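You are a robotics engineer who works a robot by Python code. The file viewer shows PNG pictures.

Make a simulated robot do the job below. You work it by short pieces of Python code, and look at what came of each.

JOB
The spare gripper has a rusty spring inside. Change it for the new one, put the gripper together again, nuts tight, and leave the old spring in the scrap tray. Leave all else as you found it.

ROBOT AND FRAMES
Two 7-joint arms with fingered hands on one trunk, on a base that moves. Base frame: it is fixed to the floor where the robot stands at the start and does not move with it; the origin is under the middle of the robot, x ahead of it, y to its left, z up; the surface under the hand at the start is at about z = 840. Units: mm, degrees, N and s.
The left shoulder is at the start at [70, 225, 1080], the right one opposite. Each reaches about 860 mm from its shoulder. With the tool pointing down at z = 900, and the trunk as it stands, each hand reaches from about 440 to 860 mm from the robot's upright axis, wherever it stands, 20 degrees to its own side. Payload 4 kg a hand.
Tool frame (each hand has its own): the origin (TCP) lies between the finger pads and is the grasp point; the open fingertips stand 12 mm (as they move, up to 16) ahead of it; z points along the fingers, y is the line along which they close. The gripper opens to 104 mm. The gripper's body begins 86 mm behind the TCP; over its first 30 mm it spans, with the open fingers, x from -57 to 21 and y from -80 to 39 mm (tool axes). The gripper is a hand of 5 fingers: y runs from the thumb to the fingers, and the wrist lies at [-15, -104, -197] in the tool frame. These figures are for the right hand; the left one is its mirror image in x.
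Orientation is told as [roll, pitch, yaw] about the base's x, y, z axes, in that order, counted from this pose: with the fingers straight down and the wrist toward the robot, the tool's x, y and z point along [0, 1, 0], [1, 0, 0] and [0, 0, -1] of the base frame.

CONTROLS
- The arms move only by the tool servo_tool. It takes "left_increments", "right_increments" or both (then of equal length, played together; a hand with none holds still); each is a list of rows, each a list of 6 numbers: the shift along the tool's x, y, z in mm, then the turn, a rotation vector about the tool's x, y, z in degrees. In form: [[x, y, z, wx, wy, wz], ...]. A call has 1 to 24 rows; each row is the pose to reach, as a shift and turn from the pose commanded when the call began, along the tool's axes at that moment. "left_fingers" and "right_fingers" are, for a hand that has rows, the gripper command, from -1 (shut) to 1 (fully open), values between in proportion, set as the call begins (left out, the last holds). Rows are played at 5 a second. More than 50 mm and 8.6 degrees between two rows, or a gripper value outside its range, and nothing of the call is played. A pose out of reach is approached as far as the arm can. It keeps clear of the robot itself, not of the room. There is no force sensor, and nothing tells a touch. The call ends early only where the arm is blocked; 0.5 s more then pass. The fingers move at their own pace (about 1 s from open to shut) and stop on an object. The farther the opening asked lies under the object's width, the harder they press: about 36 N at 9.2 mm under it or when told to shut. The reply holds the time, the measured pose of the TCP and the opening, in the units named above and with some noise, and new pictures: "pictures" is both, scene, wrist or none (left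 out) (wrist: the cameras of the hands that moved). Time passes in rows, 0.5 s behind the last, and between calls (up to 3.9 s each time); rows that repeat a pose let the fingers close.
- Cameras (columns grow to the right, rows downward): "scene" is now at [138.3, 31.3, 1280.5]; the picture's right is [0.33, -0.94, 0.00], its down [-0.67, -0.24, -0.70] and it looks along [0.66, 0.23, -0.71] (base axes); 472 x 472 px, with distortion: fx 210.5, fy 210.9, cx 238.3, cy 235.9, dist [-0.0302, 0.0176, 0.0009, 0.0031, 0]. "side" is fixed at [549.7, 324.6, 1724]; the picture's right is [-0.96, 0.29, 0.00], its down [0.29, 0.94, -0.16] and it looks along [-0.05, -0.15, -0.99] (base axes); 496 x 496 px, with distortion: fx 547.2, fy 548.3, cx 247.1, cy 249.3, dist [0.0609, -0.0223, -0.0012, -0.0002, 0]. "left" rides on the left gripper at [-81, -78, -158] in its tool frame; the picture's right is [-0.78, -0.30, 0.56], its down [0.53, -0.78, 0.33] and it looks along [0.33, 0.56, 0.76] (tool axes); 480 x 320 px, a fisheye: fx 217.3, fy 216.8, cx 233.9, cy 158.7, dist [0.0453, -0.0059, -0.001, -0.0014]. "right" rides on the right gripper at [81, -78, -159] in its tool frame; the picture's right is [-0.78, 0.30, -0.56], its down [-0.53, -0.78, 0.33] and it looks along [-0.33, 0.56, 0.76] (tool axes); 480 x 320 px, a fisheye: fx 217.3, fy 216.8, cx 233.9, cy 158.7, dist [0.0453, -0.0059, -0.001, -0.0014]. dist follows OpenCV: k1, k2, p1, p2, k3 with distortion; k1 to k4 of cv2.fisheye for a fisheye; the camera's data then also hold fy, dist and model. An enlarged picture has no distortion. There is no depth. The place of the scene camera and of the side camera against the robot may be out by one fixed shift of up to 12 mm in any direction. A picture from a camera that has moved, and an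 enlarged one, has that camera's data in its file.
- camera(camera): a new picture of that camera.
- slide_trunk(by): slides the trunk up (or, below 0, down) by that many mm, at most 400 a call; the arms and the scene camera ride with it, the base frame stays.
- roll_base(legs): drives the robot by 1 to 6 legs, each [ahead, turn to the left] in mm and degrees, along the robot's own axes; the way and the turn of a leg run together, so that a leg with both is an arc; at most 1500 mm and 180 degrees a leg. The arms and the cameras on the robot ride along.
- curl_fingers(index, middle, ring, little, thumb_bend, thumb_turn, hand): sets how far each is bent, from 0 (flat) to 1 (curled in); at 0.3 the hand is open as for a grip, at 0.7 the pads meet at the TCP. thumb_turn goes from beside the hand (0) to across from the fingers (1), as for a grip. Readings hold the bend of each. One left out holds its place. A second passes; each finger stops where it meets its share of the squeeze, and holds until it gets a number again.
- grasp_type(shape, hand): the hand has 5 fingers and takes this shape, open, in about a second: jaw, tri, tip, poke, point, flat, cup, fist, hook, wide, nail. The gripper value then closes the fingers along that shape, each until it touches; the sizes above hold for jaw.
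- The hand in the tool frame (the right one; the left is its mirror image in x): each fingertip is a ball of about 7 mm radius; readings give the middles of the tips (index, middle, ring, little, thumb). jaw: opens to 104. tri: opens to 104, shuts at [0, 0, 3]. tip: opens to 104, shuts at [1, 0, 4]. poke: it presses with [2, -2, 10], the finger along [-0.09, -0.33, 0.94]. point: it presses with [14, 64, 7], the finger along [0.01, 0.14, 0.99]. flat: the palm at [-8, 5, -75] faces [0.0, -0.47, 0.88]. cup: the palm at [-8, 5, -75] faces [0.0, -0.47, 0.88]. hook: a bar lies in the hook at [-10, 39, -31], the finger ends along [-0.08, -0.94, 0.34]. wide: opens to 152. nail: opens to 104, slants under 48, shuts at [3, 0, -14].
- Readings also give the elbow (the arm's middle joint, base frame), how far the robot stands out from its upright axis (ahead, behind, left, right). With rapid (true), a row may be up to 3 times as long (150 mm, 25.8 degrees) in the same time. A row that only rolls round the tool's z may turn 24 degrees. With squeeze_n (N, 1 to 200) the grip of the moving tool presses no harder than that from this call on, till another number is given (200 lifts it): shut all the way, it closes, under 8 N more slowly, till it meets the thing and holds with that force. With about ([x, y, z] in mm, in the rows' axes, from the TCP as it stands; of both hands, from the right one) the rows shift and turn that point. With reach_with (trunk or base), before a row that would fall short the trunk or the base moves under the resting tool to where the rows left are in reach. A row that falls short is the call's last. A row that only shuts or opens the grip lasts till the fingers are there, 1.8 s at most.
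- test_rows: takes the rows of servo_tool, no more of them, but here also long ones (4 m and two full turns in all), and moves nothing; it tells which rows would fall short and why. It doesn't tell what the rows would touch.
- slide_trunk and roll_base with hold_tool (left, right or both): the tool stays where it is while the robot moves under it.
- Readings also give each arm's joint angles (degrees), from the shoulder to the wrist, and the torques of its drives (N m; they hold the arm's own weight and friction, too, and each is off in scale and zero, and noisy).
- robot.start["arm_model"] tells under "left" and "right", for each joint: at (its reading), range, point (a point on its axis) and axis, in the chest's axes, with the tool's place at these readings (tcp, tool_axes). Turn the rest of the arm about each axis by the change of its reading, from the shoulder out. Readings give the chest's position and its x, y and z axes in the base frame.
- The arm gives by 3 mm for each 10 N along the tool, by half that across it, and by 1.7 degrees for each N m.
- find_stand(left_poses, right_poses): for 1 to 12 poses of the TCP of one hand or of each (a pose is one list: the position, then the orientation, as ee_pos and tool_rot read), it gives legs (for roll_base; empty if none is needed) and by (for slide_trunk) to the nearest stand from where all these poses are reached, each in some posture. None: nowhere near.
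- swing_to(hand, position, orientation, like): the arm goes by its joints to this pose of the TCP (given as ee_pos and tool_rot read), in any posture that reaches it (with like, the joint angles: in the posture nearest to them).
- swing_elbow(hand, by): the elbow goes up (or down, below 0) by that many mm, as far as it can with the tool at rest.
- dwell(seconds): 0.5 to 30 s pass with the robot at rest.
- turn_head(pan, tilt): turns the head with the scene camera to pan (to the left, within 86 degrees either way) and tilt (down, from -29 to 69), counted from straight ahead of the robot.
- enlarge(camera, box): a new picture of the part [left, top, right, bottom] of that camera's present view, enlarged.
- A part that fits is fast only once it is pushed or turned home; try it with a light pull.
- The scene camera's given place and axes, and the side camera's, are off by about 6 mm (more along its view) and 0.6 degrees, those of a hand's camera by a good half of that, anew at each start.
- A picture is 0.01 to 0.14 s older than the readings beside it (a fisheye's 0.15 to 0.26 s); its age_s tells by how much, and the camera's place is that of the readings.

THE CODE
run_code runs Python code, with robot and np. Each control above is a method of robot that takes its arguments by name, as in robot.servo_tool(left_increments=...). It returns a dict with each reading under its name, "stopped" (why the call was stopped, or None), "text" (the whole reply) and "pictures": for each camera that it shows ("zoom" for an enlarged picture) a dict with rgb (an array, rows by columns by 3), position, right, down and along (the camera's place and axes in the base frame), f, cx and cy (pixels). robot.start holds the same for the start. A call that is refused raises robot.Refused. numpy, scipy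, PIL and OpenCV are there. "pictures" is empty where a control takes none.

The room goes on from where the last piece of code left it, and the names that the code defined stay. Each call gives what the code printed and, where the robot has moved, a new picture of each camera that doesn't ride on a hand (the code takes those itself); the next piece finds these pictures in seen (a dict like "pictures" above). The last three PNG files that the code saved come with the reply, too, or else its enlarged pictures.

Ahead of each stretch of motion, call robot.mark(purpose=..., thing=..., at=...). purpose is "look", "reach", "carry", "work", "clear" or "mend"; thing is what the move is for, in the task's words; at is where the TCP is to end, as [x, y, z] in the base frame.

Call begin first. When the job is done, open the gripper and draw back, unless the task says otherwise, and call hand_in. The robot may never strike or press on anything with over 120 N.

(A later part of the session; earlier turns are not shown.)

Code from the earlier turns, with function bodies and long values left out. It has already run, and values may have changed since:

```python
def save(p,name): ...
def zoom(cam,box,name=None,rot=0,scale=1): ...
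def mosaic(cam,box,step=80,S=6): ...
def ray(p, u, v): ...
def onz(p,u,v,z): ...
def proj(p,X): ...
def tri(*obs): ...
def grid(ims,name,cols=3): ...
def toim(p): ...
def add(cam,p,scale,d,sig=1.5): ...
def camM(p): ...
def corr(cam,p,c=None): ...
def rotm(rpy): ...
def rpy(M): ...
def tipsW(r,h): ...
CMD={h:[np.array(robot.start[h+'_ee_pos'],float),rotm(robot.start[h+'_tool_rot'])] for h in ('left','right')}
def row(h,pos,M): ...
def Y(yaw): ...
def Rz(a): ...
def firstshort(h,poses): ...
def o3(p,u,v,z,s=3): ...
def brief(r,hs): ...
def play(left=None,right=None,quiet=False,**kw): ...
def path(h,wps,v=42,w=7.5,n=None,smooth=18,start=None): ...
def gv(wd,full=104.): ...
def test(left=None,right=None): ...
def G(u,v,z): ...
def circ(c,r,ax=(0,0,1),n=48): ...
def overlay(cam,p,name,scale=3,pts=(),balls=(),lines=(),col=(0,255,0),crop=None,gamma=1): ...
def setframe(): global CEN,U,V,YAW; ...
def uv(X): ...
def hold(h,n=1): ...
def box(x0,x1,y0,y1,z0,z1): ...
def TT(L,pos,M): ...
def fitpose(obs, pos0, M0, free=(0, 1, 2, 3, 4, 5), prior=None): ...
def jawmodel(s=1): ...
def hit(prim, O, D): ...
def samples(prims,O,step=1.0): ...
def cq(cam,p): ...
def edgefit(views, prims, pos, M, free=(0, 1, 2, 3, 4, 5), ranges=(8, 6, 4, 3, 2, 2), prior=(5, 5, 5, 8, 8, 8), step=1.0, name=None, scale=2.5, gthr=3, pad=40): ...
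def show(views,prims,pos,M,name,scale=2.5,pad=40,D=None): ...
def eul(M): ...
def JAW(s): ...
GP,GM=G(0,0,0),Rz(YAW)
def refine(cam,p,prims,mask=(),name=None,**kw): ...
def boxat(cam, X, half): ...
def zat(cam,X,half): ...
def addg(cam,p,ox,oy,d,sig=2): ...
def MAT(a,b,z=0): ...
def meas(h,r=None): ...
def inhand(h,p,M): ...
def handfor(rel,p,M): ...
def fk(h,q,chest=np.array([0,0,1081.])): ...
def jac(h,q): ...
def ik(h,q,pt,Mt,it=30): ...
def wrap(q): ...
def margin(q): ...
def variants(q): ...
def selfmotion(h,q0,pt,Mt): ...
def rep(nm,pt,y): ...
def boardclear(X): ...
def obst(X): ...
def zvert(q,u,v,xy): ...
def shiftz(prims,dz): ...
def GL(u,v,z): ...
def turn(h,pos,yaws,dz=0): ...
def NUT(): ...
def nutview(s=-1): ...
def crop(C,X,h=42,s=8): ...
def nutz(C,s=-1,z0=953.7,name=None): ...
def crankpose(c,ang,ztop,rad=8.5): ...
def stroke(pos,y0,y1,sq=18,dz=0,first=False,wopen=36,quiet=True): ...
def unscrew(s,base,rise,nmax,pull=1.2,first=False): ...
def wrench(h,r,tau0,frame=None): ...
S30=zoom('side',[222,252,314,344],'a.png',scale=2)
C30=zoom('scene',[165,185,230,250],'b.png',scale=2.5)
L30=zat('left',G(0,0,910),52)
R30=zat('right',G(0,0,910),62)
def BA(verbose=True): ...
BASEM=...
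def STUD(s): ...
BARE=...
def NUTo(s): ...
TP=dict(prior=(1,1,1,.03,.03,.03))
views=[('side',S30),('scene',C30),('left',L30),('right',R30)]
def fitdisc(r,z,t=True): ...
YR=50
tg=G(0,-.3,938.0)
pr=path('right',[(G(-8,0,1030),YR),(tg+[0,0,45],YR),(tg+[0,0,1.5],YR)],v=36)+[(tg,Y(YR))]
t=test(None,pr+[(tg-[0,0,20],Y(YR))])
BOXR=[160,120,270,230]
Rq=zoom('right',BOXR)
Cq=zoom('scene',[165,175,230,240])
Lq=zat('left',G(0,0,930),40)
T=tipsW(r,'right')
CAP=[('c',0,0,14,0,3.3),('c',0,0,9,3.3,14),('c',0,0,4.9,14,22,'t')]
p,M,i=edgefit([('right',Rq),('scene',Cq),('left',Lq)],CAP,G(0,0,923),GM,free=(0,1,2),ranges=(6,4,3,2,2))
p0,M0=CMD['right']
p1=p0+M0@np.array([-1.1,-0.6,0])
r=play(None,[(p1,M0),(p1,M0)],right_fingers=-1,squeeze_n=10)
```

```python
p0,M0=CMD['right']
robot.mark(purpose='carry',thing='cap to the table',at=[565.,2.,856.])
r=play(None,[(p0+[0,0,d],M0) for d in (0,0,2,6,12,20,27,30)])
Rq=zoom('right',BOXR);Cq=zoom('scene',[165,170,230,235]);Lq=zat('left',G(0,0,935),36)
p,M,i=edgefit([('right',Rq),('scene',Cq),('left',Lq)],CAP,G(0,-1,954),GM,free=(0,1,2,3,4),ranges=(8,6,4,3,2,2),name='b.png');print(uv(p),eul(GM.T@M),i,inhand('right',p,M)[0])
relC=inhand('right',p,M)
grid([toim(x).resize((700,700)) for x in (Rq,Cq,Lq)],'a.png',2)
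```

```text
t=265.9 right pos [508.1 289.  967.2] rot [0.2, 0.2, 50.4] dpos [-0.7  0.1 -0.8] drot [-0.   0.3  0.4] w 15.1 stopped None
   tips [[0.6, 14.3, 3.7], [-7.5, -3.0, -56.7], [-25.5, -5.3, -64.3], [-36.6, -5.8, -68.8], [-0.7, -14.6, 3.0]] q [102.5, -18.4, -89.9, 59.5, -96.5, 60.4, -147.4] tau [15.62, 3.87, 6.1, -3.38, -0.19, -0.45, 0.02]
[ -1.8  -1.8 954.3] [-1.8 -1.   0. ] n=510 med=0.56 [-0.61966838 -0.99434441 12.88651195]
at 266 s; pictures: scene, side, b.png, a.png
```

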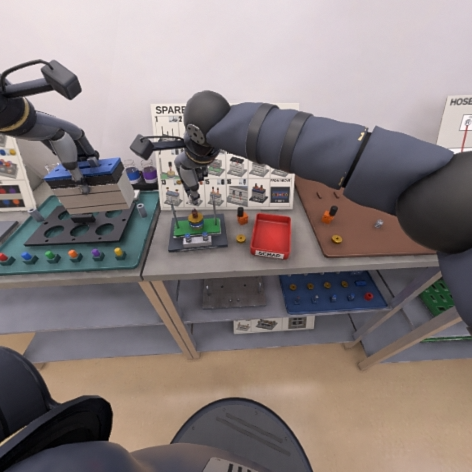

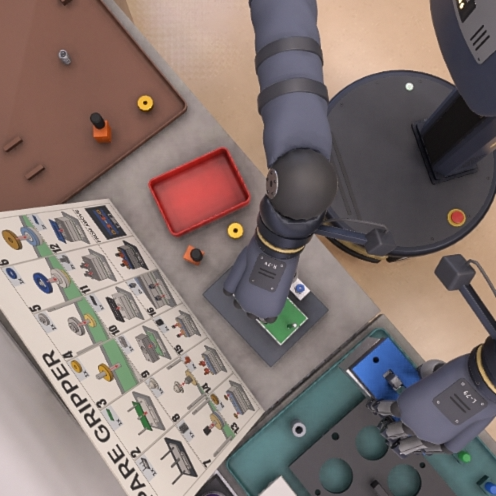

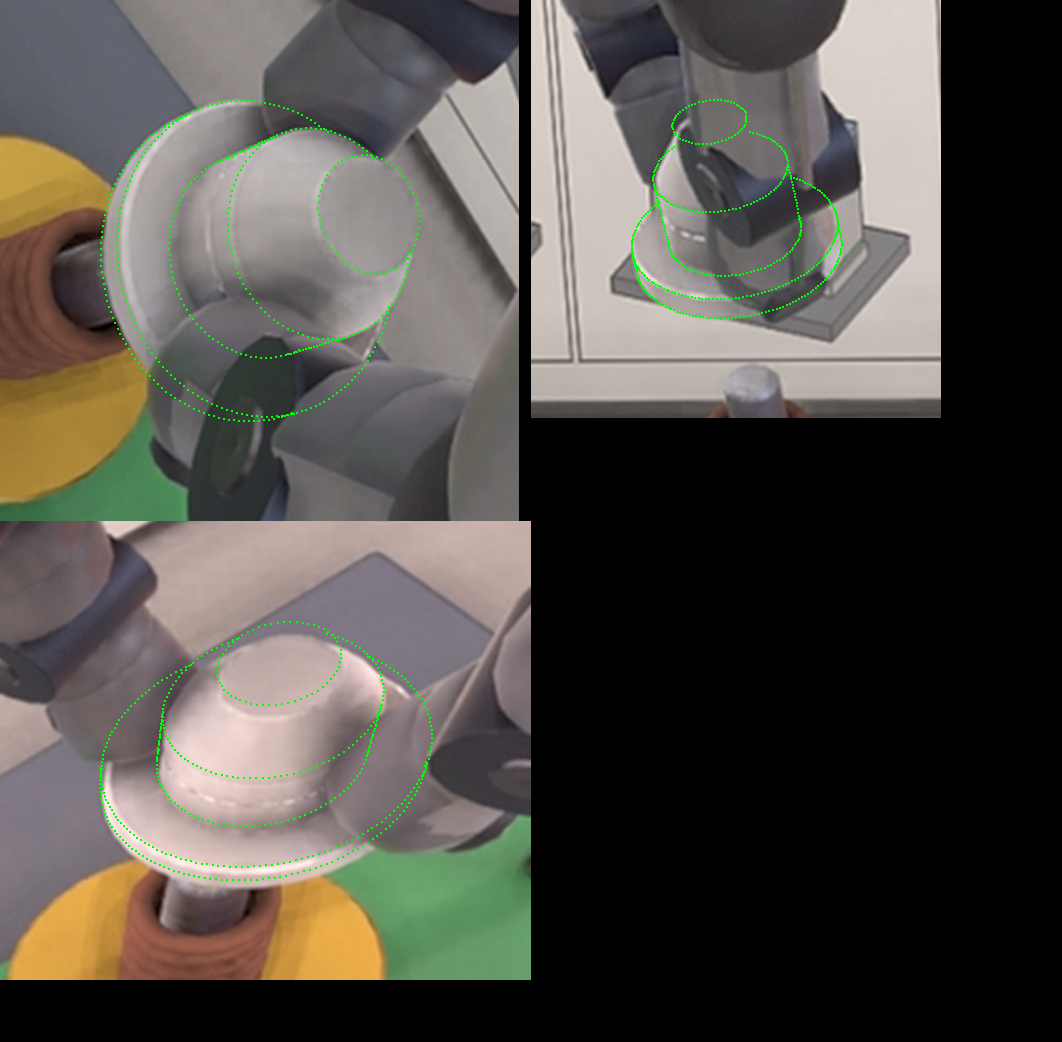

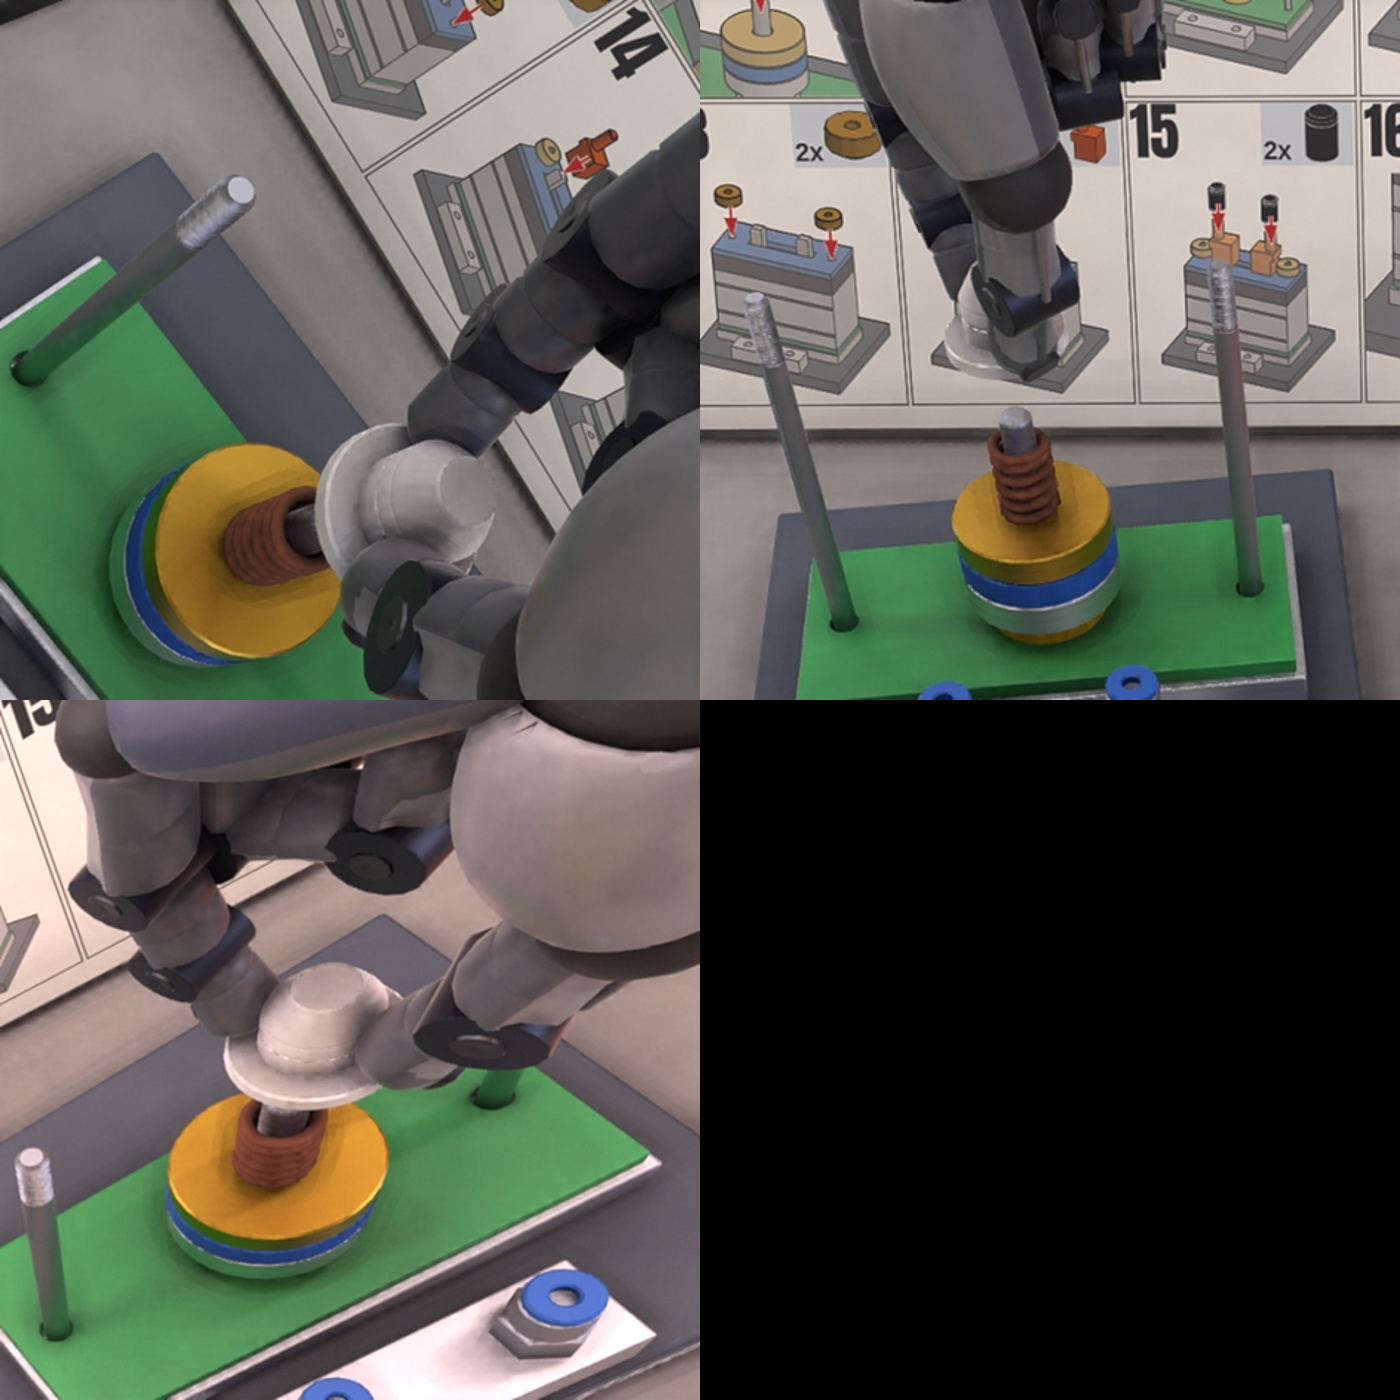

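```python
p0,M0=CMD['right']
tg=np.array([565,2,855.8]);yy=25
pr=path('right',[(p0+[0,-4,28],YR),(np.array([530,200,1000]),44),(np.array([560,40,950]),yy),(tg+[0,0,35],yy),(tg+[0,0,2],yy)],v=44)+[(tg,Y(yy))]
t=test(None,pr);print(np.array([np.r_[p,rpy(M)[2]] for p,M in pr]).round(0).astype(int));assert 'short' not in t
r=play(None,pr)
Rq=zoom('right',BOXR);Cq=zat('scene',tg,18)
ph,Mh=meas('right')
p,M,i=edgefit([('right',Rq),('scene',Cq)],CAP,ph+Mh@relC[0],Mh@relC[1],free=(0,1,2,3,4),ranges=(8,6,4,3,2,2),name='b.png');print(p.round(1),eul(M),i,inhand('right',p,M)[0])
S31=zoom('side',[240,270,296,326],'a.png',scale=2)
```

```text
12 every row is in reach
[[ 509  288  979   50]
 [ 512  270  998   49]
 [ 523  228 1000   46]
 [ 533  185  999   43]
 [ 542  143  993   37]
 [ 550  101  981   31]
 [ 557   62  963   26]
 [ 562   27  938   25]
 [ 565    4  901   25]
 [ 565    2  869   25]
 [ 565    2  858   25]
 [ 565    2  856   25]]
t=268.7 right pos [563.8   1.7 855.7] rot [0.0, 0.0, 25.2] dpos [-1.2 -0.3 -0.1] drot [0.  0.  0.2] w 14.3 stopped None
   tips [[0.0, 14.4, 3.8], [-7.5, -3.0, -56.7], [-25.7, -4.9, -63.1], [-35.9, -5.8, -68.6], [-0.7, -14.6, 3.0]] q [95.9, 25.0, -102.1, 100.8, -119.2, 58.1, -117.9] tau [16.42, 0.45, 7.44, -2.62, -0.41, -0.16, 0.05]
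[565.3   1.1 840.2] [-0.8 -2.8  2. ] n=294 med=0.42 [-1.14783841  1.08764935 15.50905558]
at 269 s; pictures: scene, side, b.png, a.png
```

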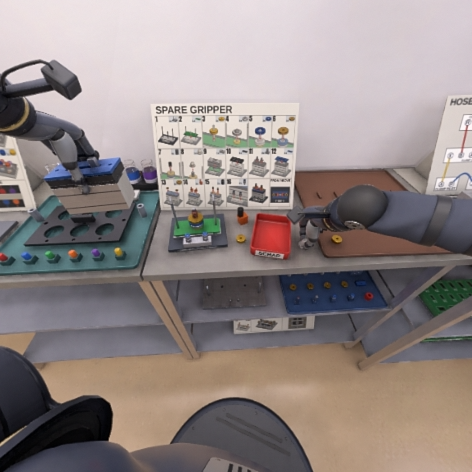

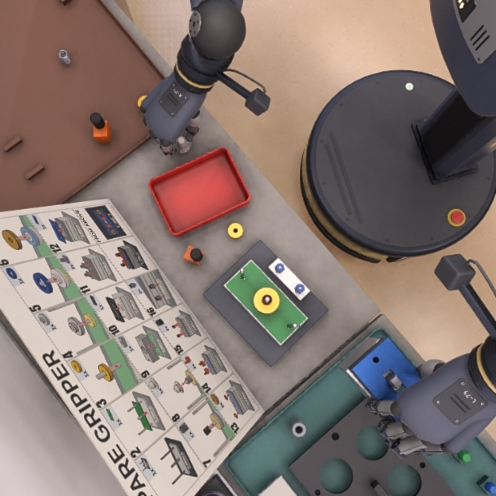

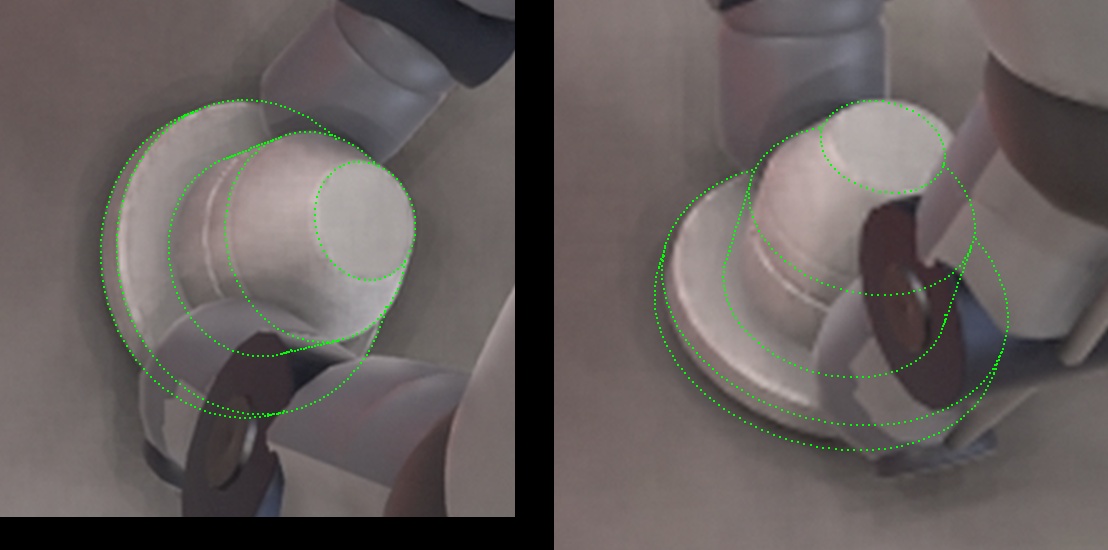

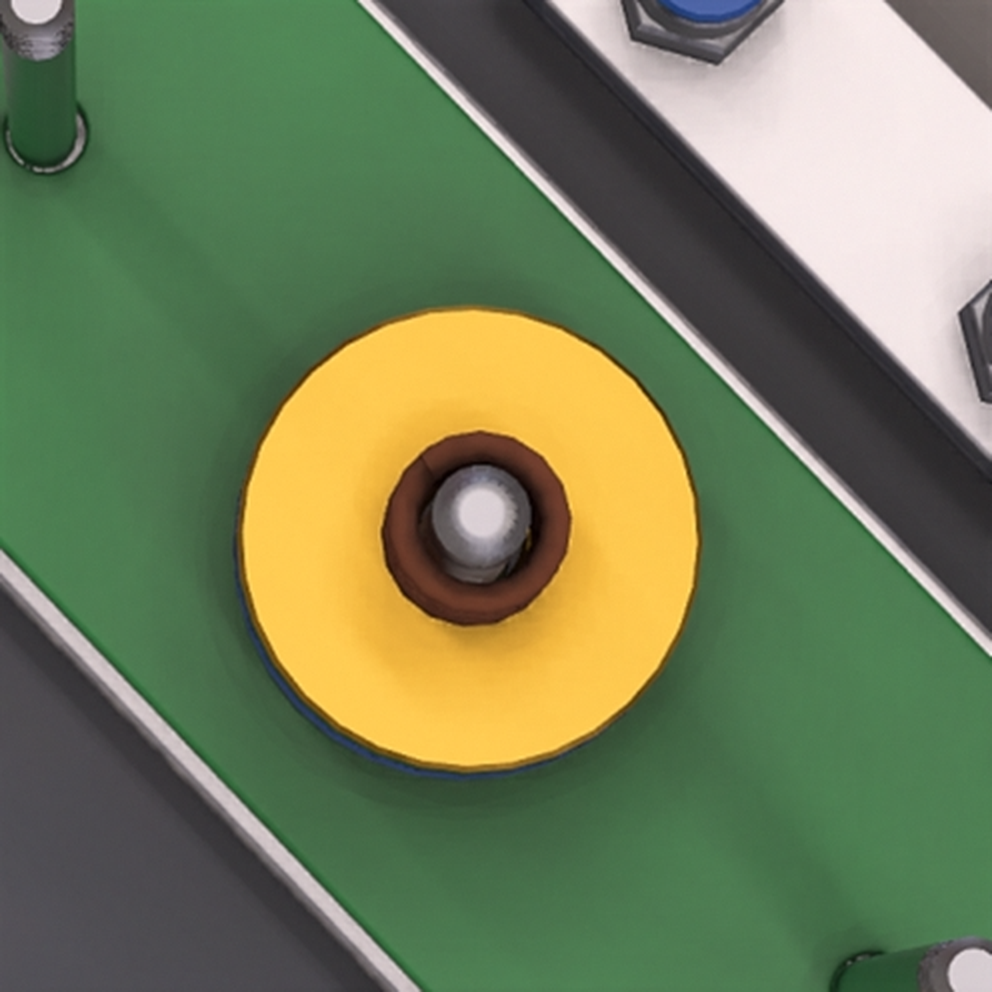

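```python
p0,M0=CMD['right']
r=play(None,[(p0-[0,0,d],M0) for d in (1,1.4)])
robot.mark(purpose='clear',thing='cap',at=[562.,20.,930.])
r=play(None,hold('right',1),right_fingers=gv(33))
CAP_put=[CMD['right'][0].copy(),CMD['right'][1].copy()]
Rq=zoom('right',BOXR);ph,Mh=meas('right')
p,M,i=edgefit([('right',Rq)],CAP,np.r_[ph[:2],841.3],np.eye(3),free=(0,1),ranges=(8,6,4,3,2,2));print(p.round(1),i,inhand('right',p,M)[0]);CAP_POS=p.copy()
p0,M0=CMD['right']
tg=G(-.6,-.6,919.5)
pr=path('right',[(p0+[0,0,45],25),(np.array([540,150,985]),40),(G(-25,-3,1005),YR),(tg+[0,0,55],YR),(tg+[0,0,22],YR),(tg+[0,0,1.5],YR)],v=44)+[(tg,Y(YR))]
t=test(None,pr);print(np.array([np.r_[uv(p),rpy(M)[2]] for p,M in pr]).round(0).astype(int));assert 'short' not in t
robot.mark(purpose='reach',thing='rusty spring',at=[float(x) for x in tg])
r=play(None,pr)
Rq=zoom('right',BOXR);Cq=zoom('scene',[165,175,230,240]);Lq=zat('left',G(0,0,925),36)
SPR=[('c',0,0,7.4,0,20.5),('c',0,0,4.9,0,20.5,'t')]
T=tipsW(r,'right');print(uv(T))
p,M,i=edgefit([('right',Rq),('scene',Cq),('left',Lq)],SPR,G(0,0,902.5),GM,free=(0,1,2),ranges=(6,4,3,2,2),name='b.png');print(uv(p),i,inhand('right',p,M)[0])
grid([overlay(c,x,None,scale=1.4,balls=[(t,7) for t in T]) for c,x in (('right',Rq),('scene',Cq),('left',Lq))],'a.png',2)
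```

```text
t=269.4 right pos [563.9   2.  854.5] rot [0.0, 0.0, 25.2] dpos [-1.1  0.   0.1] drot [0.  0.  0.2] w 14.3 stopped None
   tips [[0.0, 14.4, 3.8], [-7.5, -3.0, -56.7], [-25.7, -4.9, -63.1], [-35.9, -5.8, -68.6], [-0.7, -14.6, 3.0]] q [95.8, 24.8, -102.2, 100.7, -119.4, 58.0, -117.8] tau [16.21, 0.72, 7.27, -2.93, -0.48, -0.16, 0.09]
t=270.9 right pos [564.    1.9 854.4] rot [0.0, 0.0, 25.2] dpos [-1.  -0.1  0. ] drot [0.  0.  0.2] w 33.0 stopped None
   tips [[-0.2, 23.3, 3.9], [-7.8, -3.1, -47.6], [-25.0, -8.2, -56.5], [-35.5, -9.5, -63.6], [-0.1, -24.4, 3.2]] q [95.8, 24.8, -102.2, 100.7, -119.5, 58.1, -117.8] tau [16.35, 1.08, 7.33, -2.84, -0.44, -0.2, 0.04]
[564.    1.7 841.3] n=196 med=0.27 [-0.20811354 -0.07543326 13.1       ]
13 every row is in reach
[[-282  -82  865   25]
 [-282  -82  898   25]
 [-260  -74  934   27]
 [-223  -63  955   31]
 [-184  -50  971   35]
 [-144  -38  984   40]
 [-103  -25  994   44]
 [ -61  -12 1002   48]
 [ -19   -2 1003   50]
 [  -1   -1  965   50]
 [  -1   -1  932   50]
 [  -1   -1  921   50]
 [  -1   -1  920   50]]
t=273.8 right pos [506.5 288.9 918.8] rot [-0.2, 0.1, 49.9] dpos [-1.9 -0.5 -0.7] drot [-0.2 -0.1 -0.1] w 33.3 stopped None
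   tips [[-0.2, 23.3, 3.9], [-7.8, -3.1, -47.6], [-25.2, -6.5, -56.1], [-36.0, -7.5, -61.6], [-0.1, -24.4, 3.2]] q [98.4, -18.5, -93.9, 61.4, -100.8, 56.7, -144.0] tau [15.78, 3.19, 6.08, -3.17, -0.3, -0.5, 0.09]
[[  8.6  19.1 914.9]
 [ -8.4  -2.3 966.4]
 [-25.8   1.2 975. ]
 [-36.1   4.5 980.5]
 [ -9.7 -25.  915.6]]
[ -0.1   0.3 903. ] n=316 med=0.52 [-0.89748288  2.63257081 15.83333337]
at 274 s; pictures: scene, side, b.png, a.png
```

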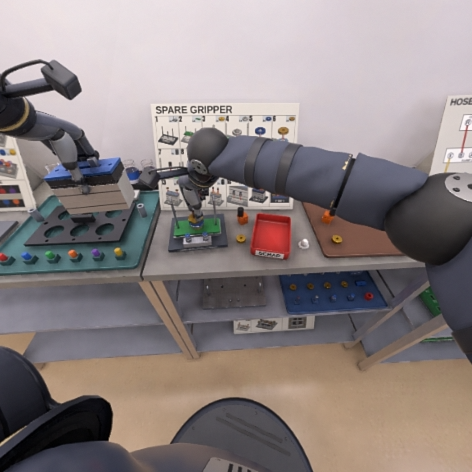

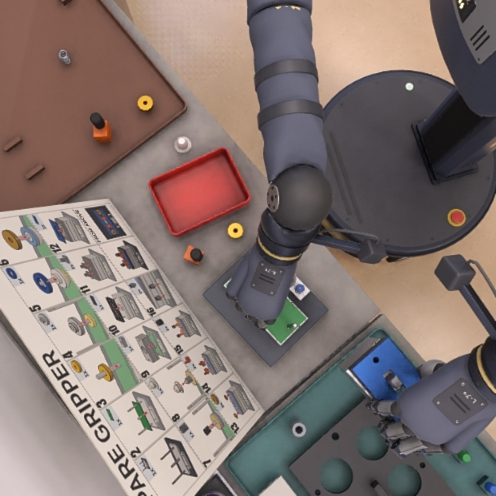

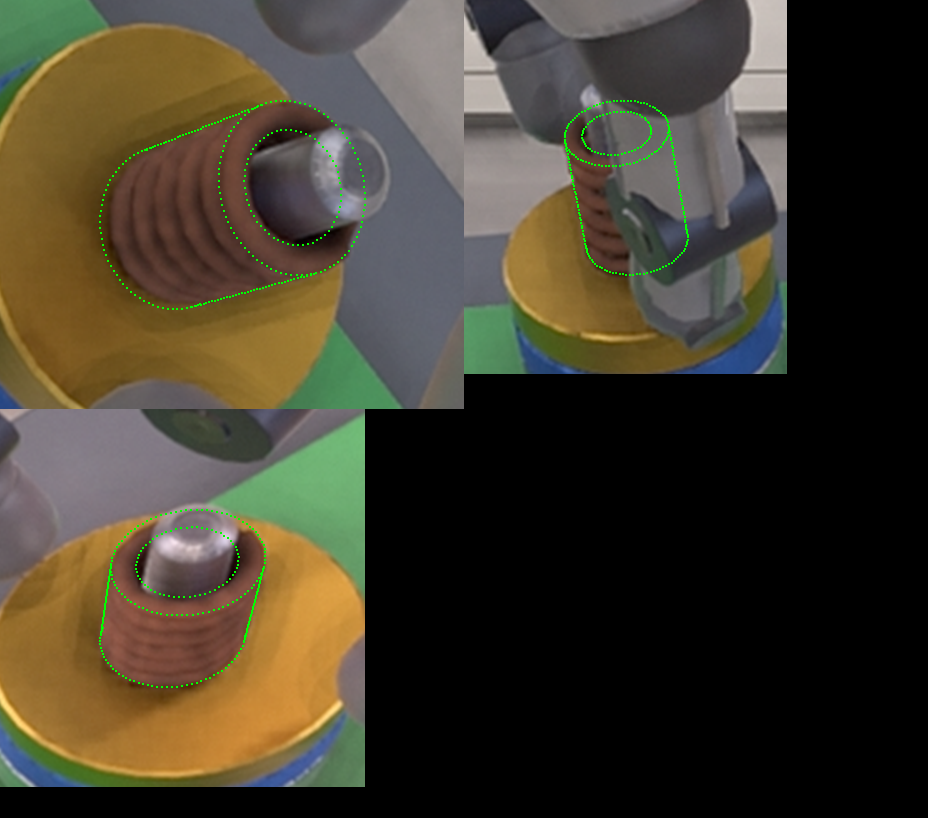

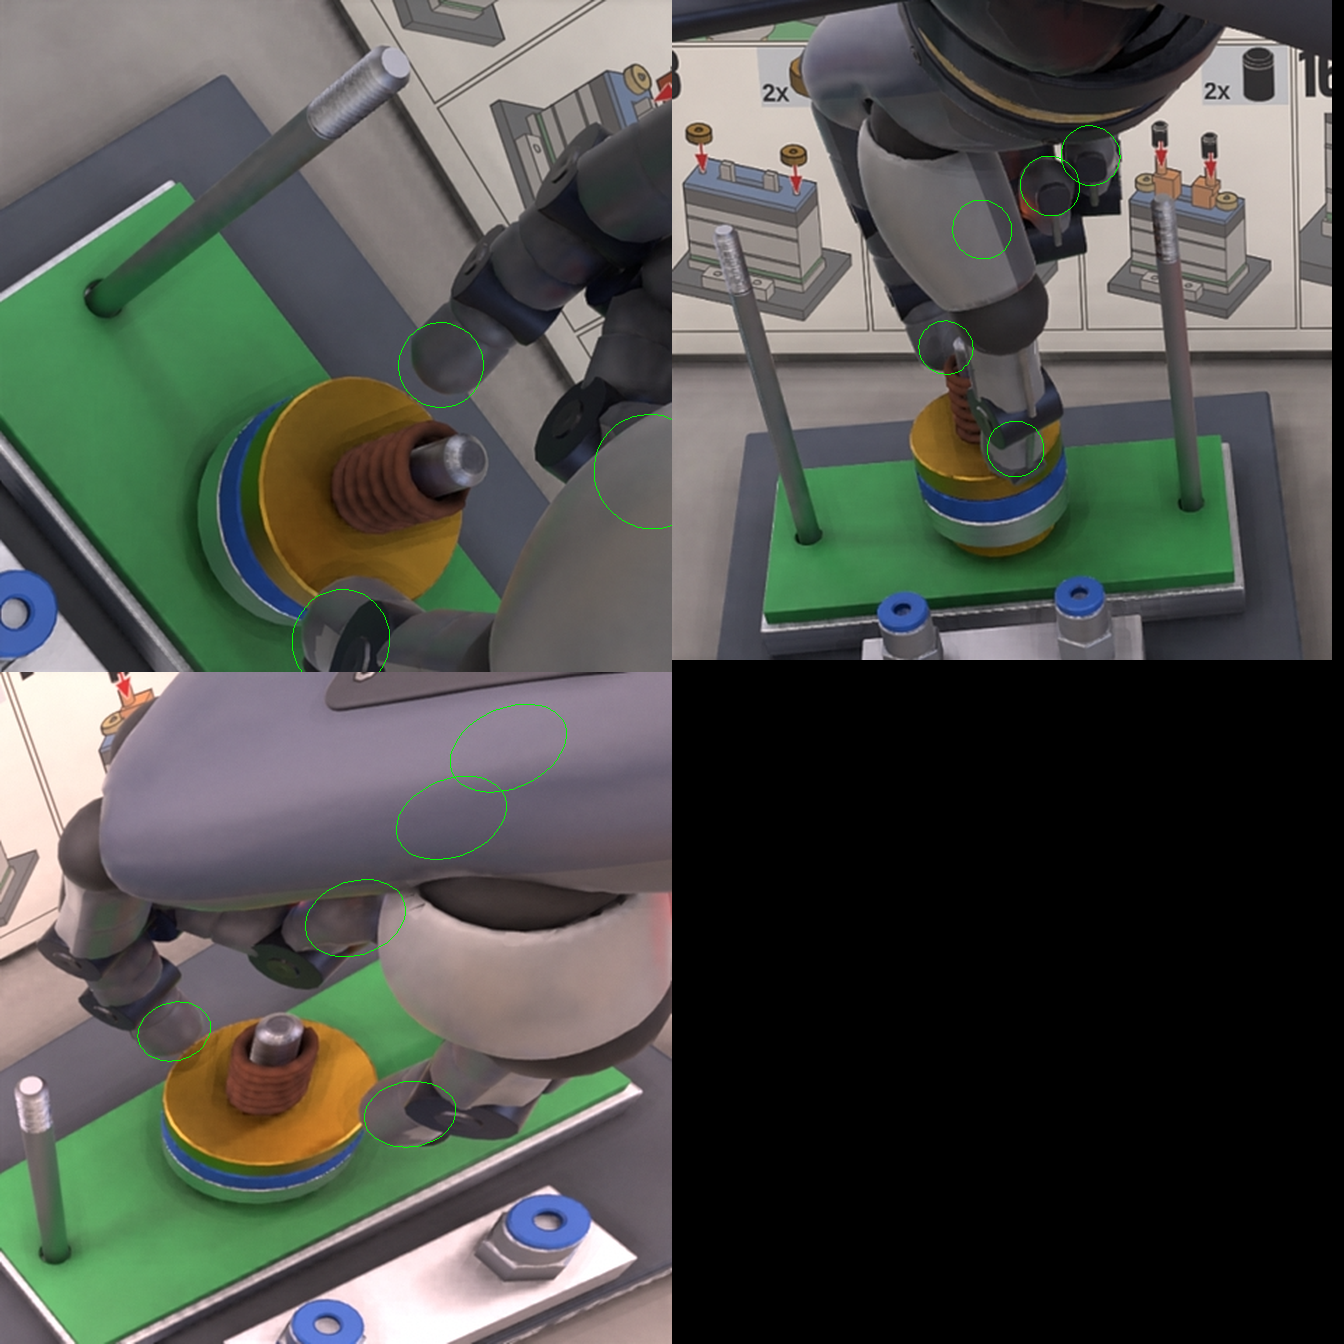

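```python
p0,M0=CMD['right'];p1=p0+M0@np.array([-.7,2.6,0])
r=play(None,[(p1,M0),(p1,M0),(p1,M0),(p1,M0)],right_fingers=-1,squeeze_n=9)
SP_take=[CMD['right'][0].copy(),CMD['right'][1].copy()];r_spt=r
Rsp0=zoom('right',BOXR)
p,M,i=edgefit([('right',Rsp0)],SPR,G(0,0,903),GM,free=(0,1),ranges=(6,4,3,2,2));print(uv(p),i,inhand('right',p,M)[0])
robot.mark(purpose='carry',thing='rusty spring to the scrap tray',at=[560.,92.,860.])
r=play(None,[(p1+[0,0,d],M0) for d in (2,7,15,25,34,40,42)])
Rq=zoom('right',BOXR);Cq=zoom('scene',[165,170,230,235]);Lq=zat('left',G(0,0,935),36)
ph,Mh=meas('right')
p,M,i=edgefit([('right',Rq),('scene',Cq),('left',Lq)],SPR,ph-[0,0,16],GM,free=(0,1,2,3,4),ranges=(8,6,4,3,2,2),name='b.png');print(uv(p),eul(GM.T@M),i,inhand('right',p,M)[0])
relS=inhand('right',p,M)
grid([toim(x).resize((700,700)) for x in (Rsp0,Rq,Cq,Lq)],'a.png',2)
```

```text
t=275.1 right pos [508.7 292.1 920.2] rot [-0.2, 0.1, 50.0] dpos [-1.9  1.1  0.7] drot [-0.2 -0.1  0. ] w 7.9 stopped None
   tips [[1.3, 11.2, 5.2], [-7.8, -3.1, -47.6], [-25.2, -6.5, -56.1], [-36.0, -7.5, -61.6], [0.1, -13.3, 3.3]] q [98.4, -18.8, -93.8, 60.7, -100.6, 56.7, -144.4] tau [15.27, 2.74, 5.88, -3.44, -0.24, -0.42, 0.05]
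[ -1.5   0.3 903. ] n=102 med=0.43 [-2.5546174  -1.79438771 17.21218014]
t=276.8 right pos [508.5 292.1 960.7] rot [-0.3, 0.1, 50.0] dpos [-2.1  1.1 -0.8] drot [-0.3 -0.2  0. ] w 8.4 stopped None
   tips [[1.3, 10.6, 4.1], [-8.0, -2.0, -59.0], [-25.0, -4.3, -65.5], [-37.3, -4.7, -71.0], [0.5, -13.1, 2.0]] q [101.9, -19.2, -90.4, 58.5, -97.3, 60.0, -147.3] tau [15.83, 3.05, 6.03, -3.8, -0.16, -0.45, 0.01]
[ -0.4   2.6 943.5] [-0.5  1.  -0. ] n=295 med=0.41 [-2.57347513  0.8871086  17.24297471]
at 277 s; pictures: scene, side, b.png, a.png
```

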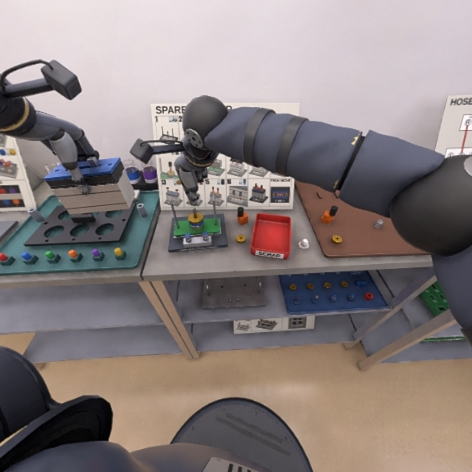

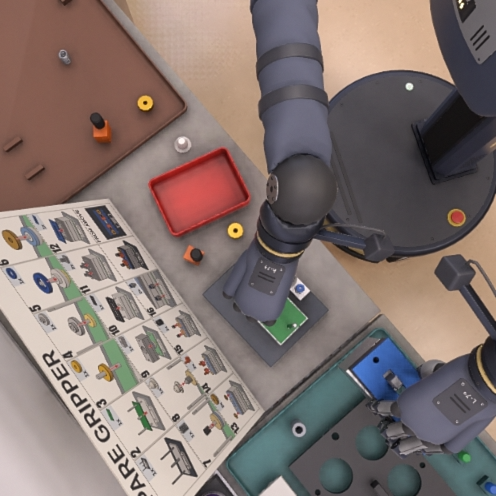

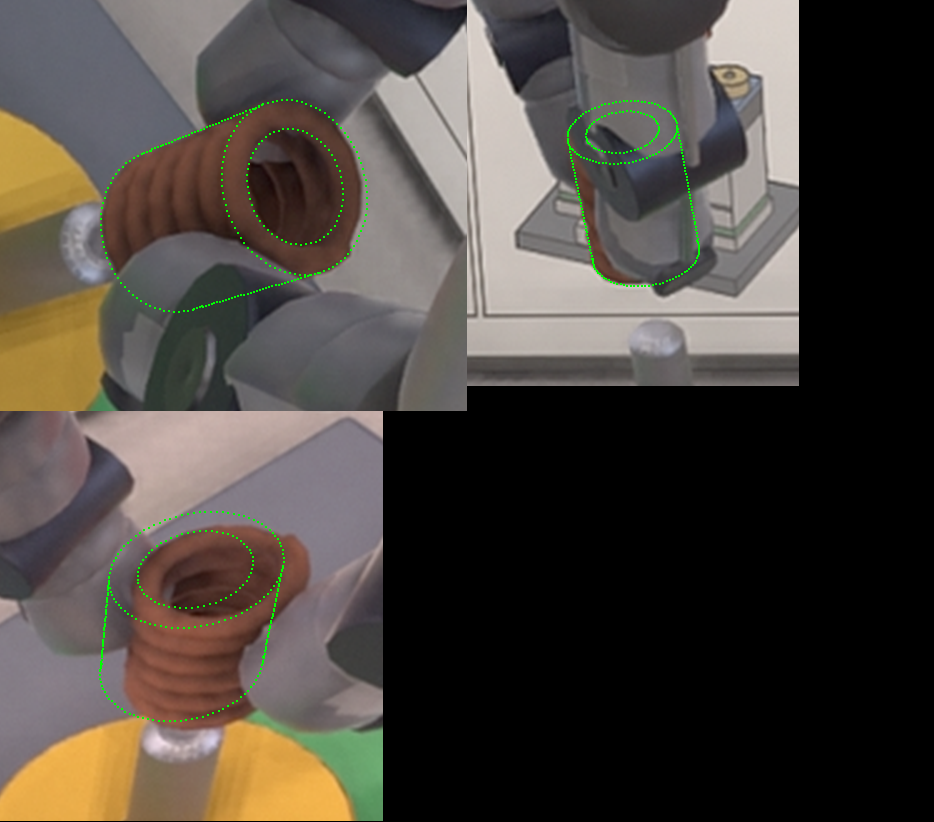

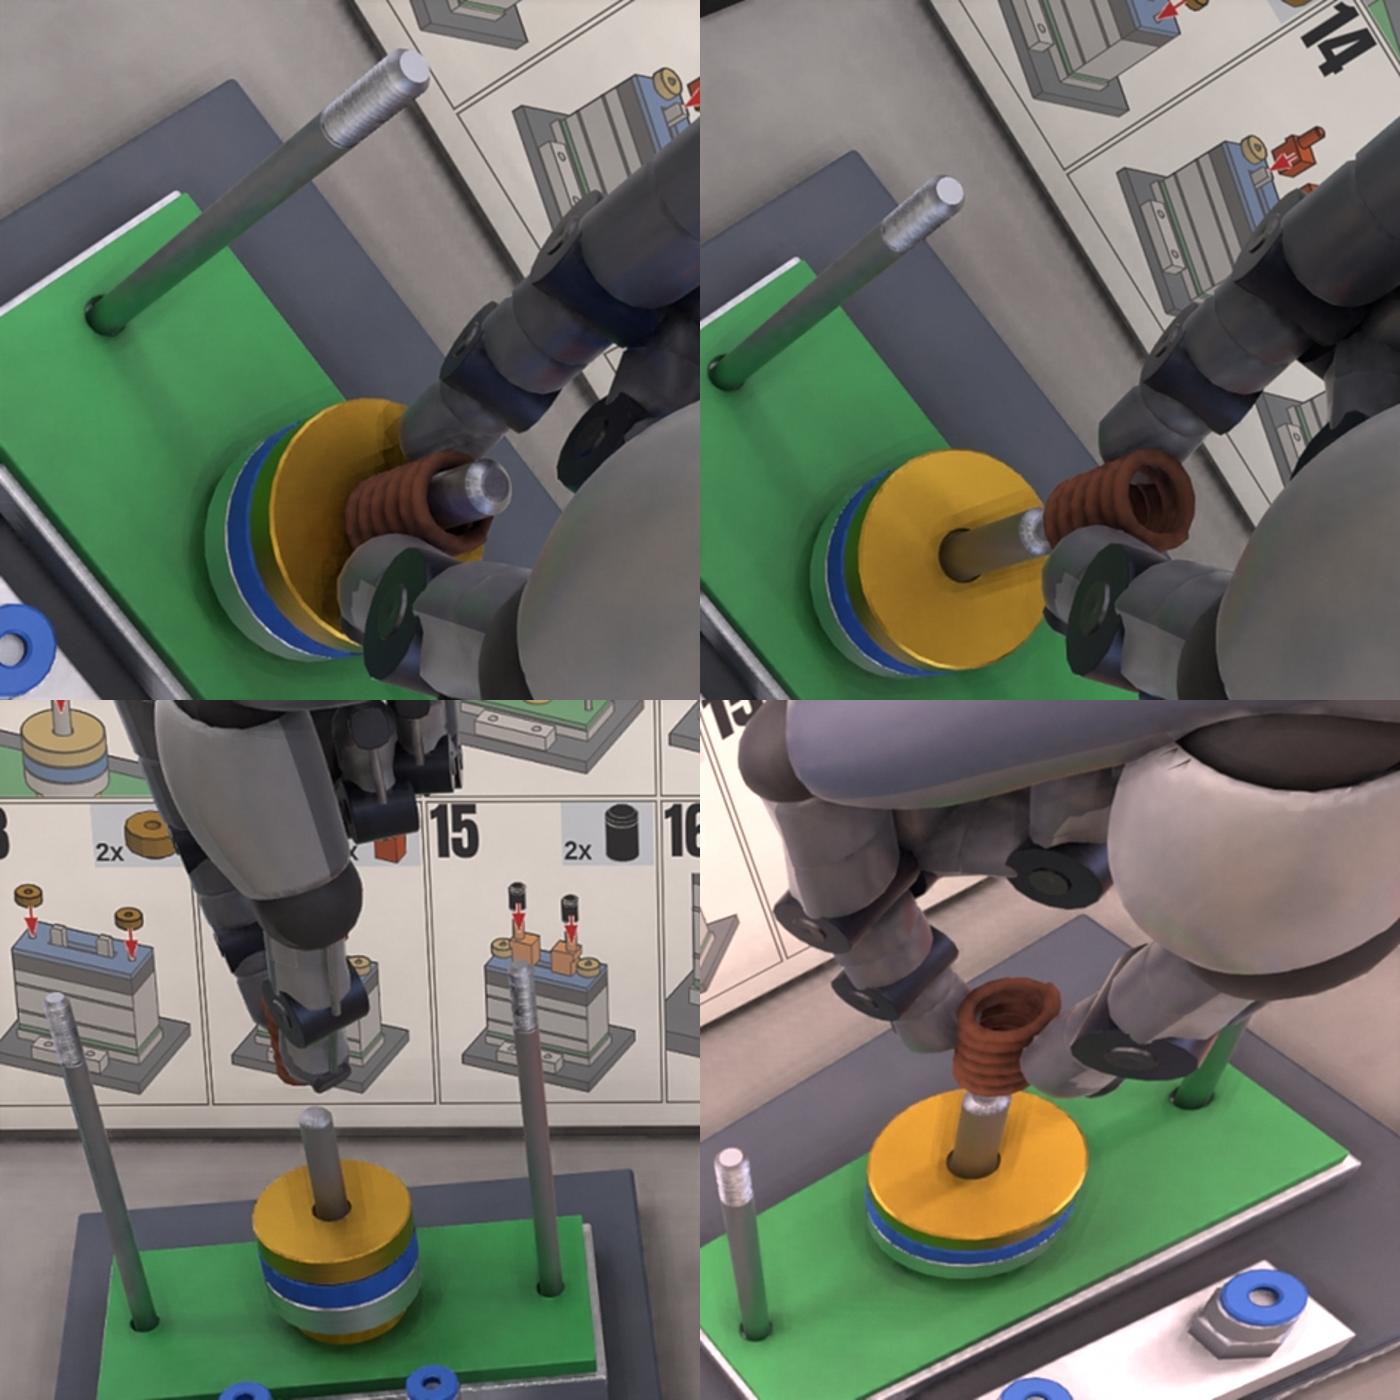

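```python
p0,M0=CMD['right']
tg=np.array([560,95,862.0]);yy=25
pr=path('right',[(p0+[0,-3,36],YR),(np.array([530,210,1003]),42),(np.array([556,115,955]),yy+3),(tg+[0,0,35],yy),(tg+[0,0,2],yy)],v=44)+[(tg,Y(yy))]
t=test(None,pr);print(np.array([np.r_[uv(p),rpy(M)[2]] for p,M in pr]).round(0).astype(int));assert 'short' not in t
r=play(None,pr)
Rq=zoom('right',BOXR);Cq=zat('scene',tg,20)
grid([toim(x).resize((700,700)) for x in (Rq,Cq)],'a.png',2)
```

```text
10 every row is in reach
[[   0    2  973   50]
 [ -12   -2 1000   49]
 [ -57  -12 1003   45]
 [-103  -22 1000   39]
 [-144  -31  983   33]
 [-179  -38  953   28]
 [-196  -43  910   25]
 [-197  -44  876   25]
 [-197  -44  864   25]
 [-197  -44  862   25]]
t=279.1 right pos [559.   95.  861.3] rot [0.2, -0.1, 25.3] dpos [-1.   0.  -0.7] drot [ 0.2 -0.   0.3] w 8.3 stopped None
   tips [[1.3, 10.6, 4.1], [-8.0, -2.0, -59.0], [-25.0, -4.3, -65.5], [-37.3, -4.7, -71.0], [0.5, -13.1, 2.0]] q [98.3, 9.4, -103.5, 90.8, -116.4, 59.1, -112.4] tau [16.83, 1.82, 7.15, -3.16, -0.51, -0.1, 0.09]
at 279 s; pictures: scene, side, a.png
```

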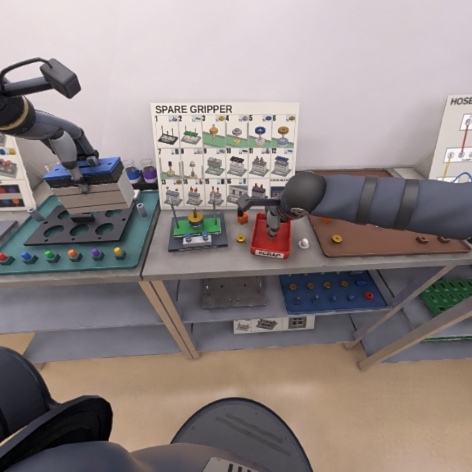

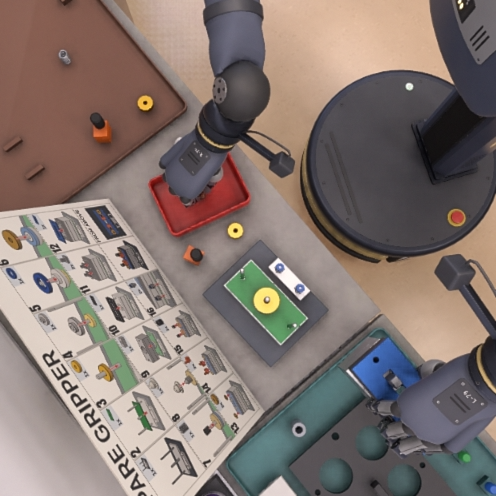

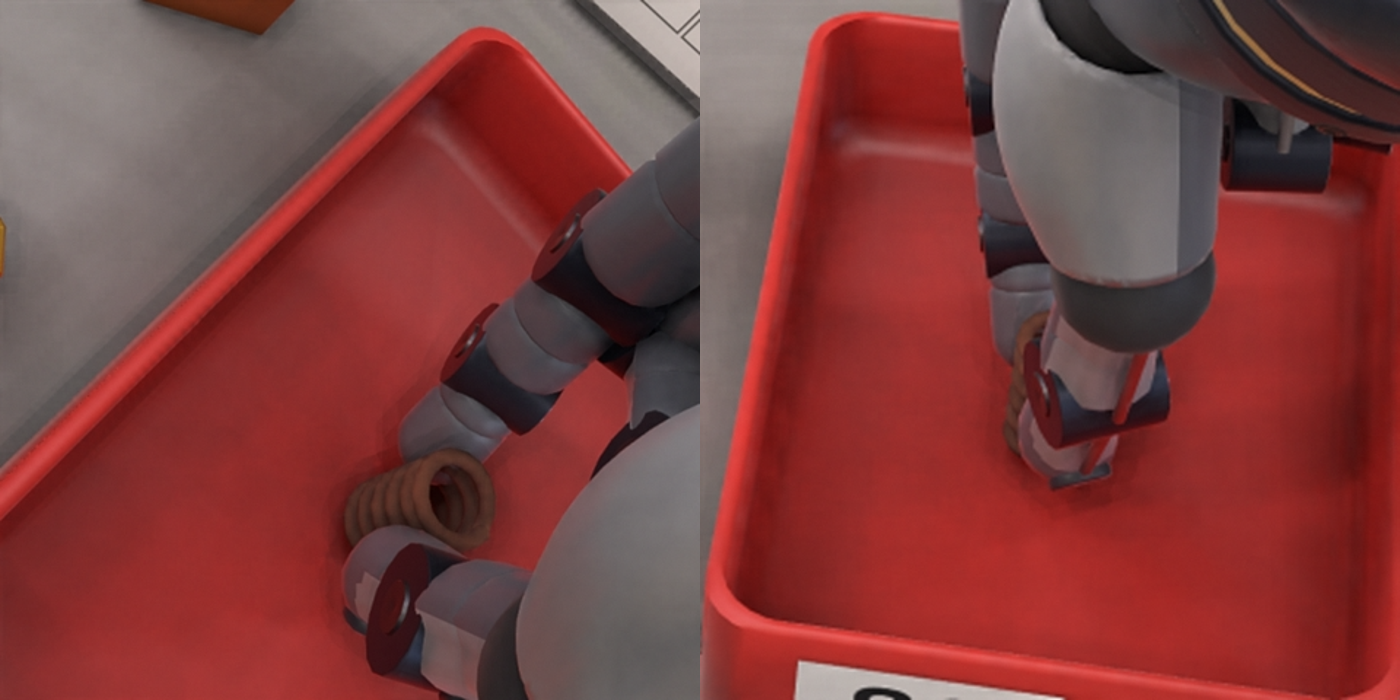

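```python
p0,M0=CMD['right']
r=play(None,[(p0-[0,0,1],M0)],quiet=True)
robot.mark(purpose='clear',thing='rusty spring',at=[565.,85.,940.])
r=play(None,hold('right',1),right_fingers=gv(31))
p0,M0=CMD['right']
tg=np.array([711.2+1,-194.6,862.3]);yy=0
pr=path('right',[(p0+[0,0,50],25),(np.array([625,-40,965]),12),(tg+[-8,10,70],yy),(tg+[0,0,35],yy),(tg+[0,0,1.5],yy)],v=44)+[(tg,Y(yy))]
t=test(None,pr);print(np.array([np.r_[p,rpy(M)[2]] for p,M in pr]).round(0).astype(int));assert 'short' not in t
robot.mark(purpose='reach',thing='new spring',at=[float(x) for x in tg])
r=play(None,pr)
Rq=zoom('right',BOXR);Cq=zat('scene',tg,16)
T=tipsW(r,'right')
p,M,i=edgefit([('right',Rq)],SPR,np.array([711.2,-194.6,844.8]),np.eye(3),free=(0,1),ranges=(10,8,6,4,3,2,2),name='b.png');print(p.round(1),i,inhand('right',p,M)[0])
grid([overlay(c,x,None,scale=1.5,balls=[(t,7) for t in T]) for c,x in (('right',Rq),('scene',Cq))],'a.png',2)
```

```text
t=281.2 right pos [559.9  95.3 861.4] rot [0.1, -0.1, 25.3] dpos [-0.1  0.3  0.4] drot [ 0.1 -0.   0.3] w 28.0 stopped None
   tips [[0.1, 22.1, 5.2], [-9.7, -5.5, -50.3], [-25.4, -7.0, -57.0], [-36.8, -8.0, -62.4], [0.6, -23.8, 3.2]] q [98.2, 9.4, -103.6, 90.7, -116.6, 59.1, -112.4] tau [16.93, 1.56, 7.15, -3.4, -0.47, -0.14, 0.05]
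13 every row is in reach
[[ 560   95  872   25]
 [ 560   95  907   25]
 [ 572   69  939   22]
 [ 591   30  954   19]
 [ 610  -10  962   15]
 [ 631  -51  965   11]
 [ 652  -92  962    7]
 [ 673 -132  955    4]
 [ 695 -170  942    1]
 [ 711 -193  909    0]
 [ 712 -195  875    0]
 [ 712 -195  864    0]
 [ 712 -195  862    0]]
t=284.2 right pos [ 712.3 -194.8  862.2] rot [0.0, 0.0, 0.1] dpos [ 0.1 -0.2 -0.1] drot [0.  0.  0.1] w 28.0 stopped None
   tips [[0.1, 22.1, 5.2], [-8.2, -4.3, -46.7], [-25.0, -7.0, -56.1], [-36.8, -8.0, -62.4], [0.6, -23.8, 3.2]] q [96.0, 33.2, -104.0, 73.7, -110.0, 54.2, -129.7] tau [19.0, 1.02, 6.74, -3.01, -0.39, -0.25, 0.07]
[ 710.6 -194.2  844.8] n=79 med=0.49 [ 0.56740913 -1.72924134 17.4       ]
at 284 s; pictures: scene, side, b.png, a.png
```

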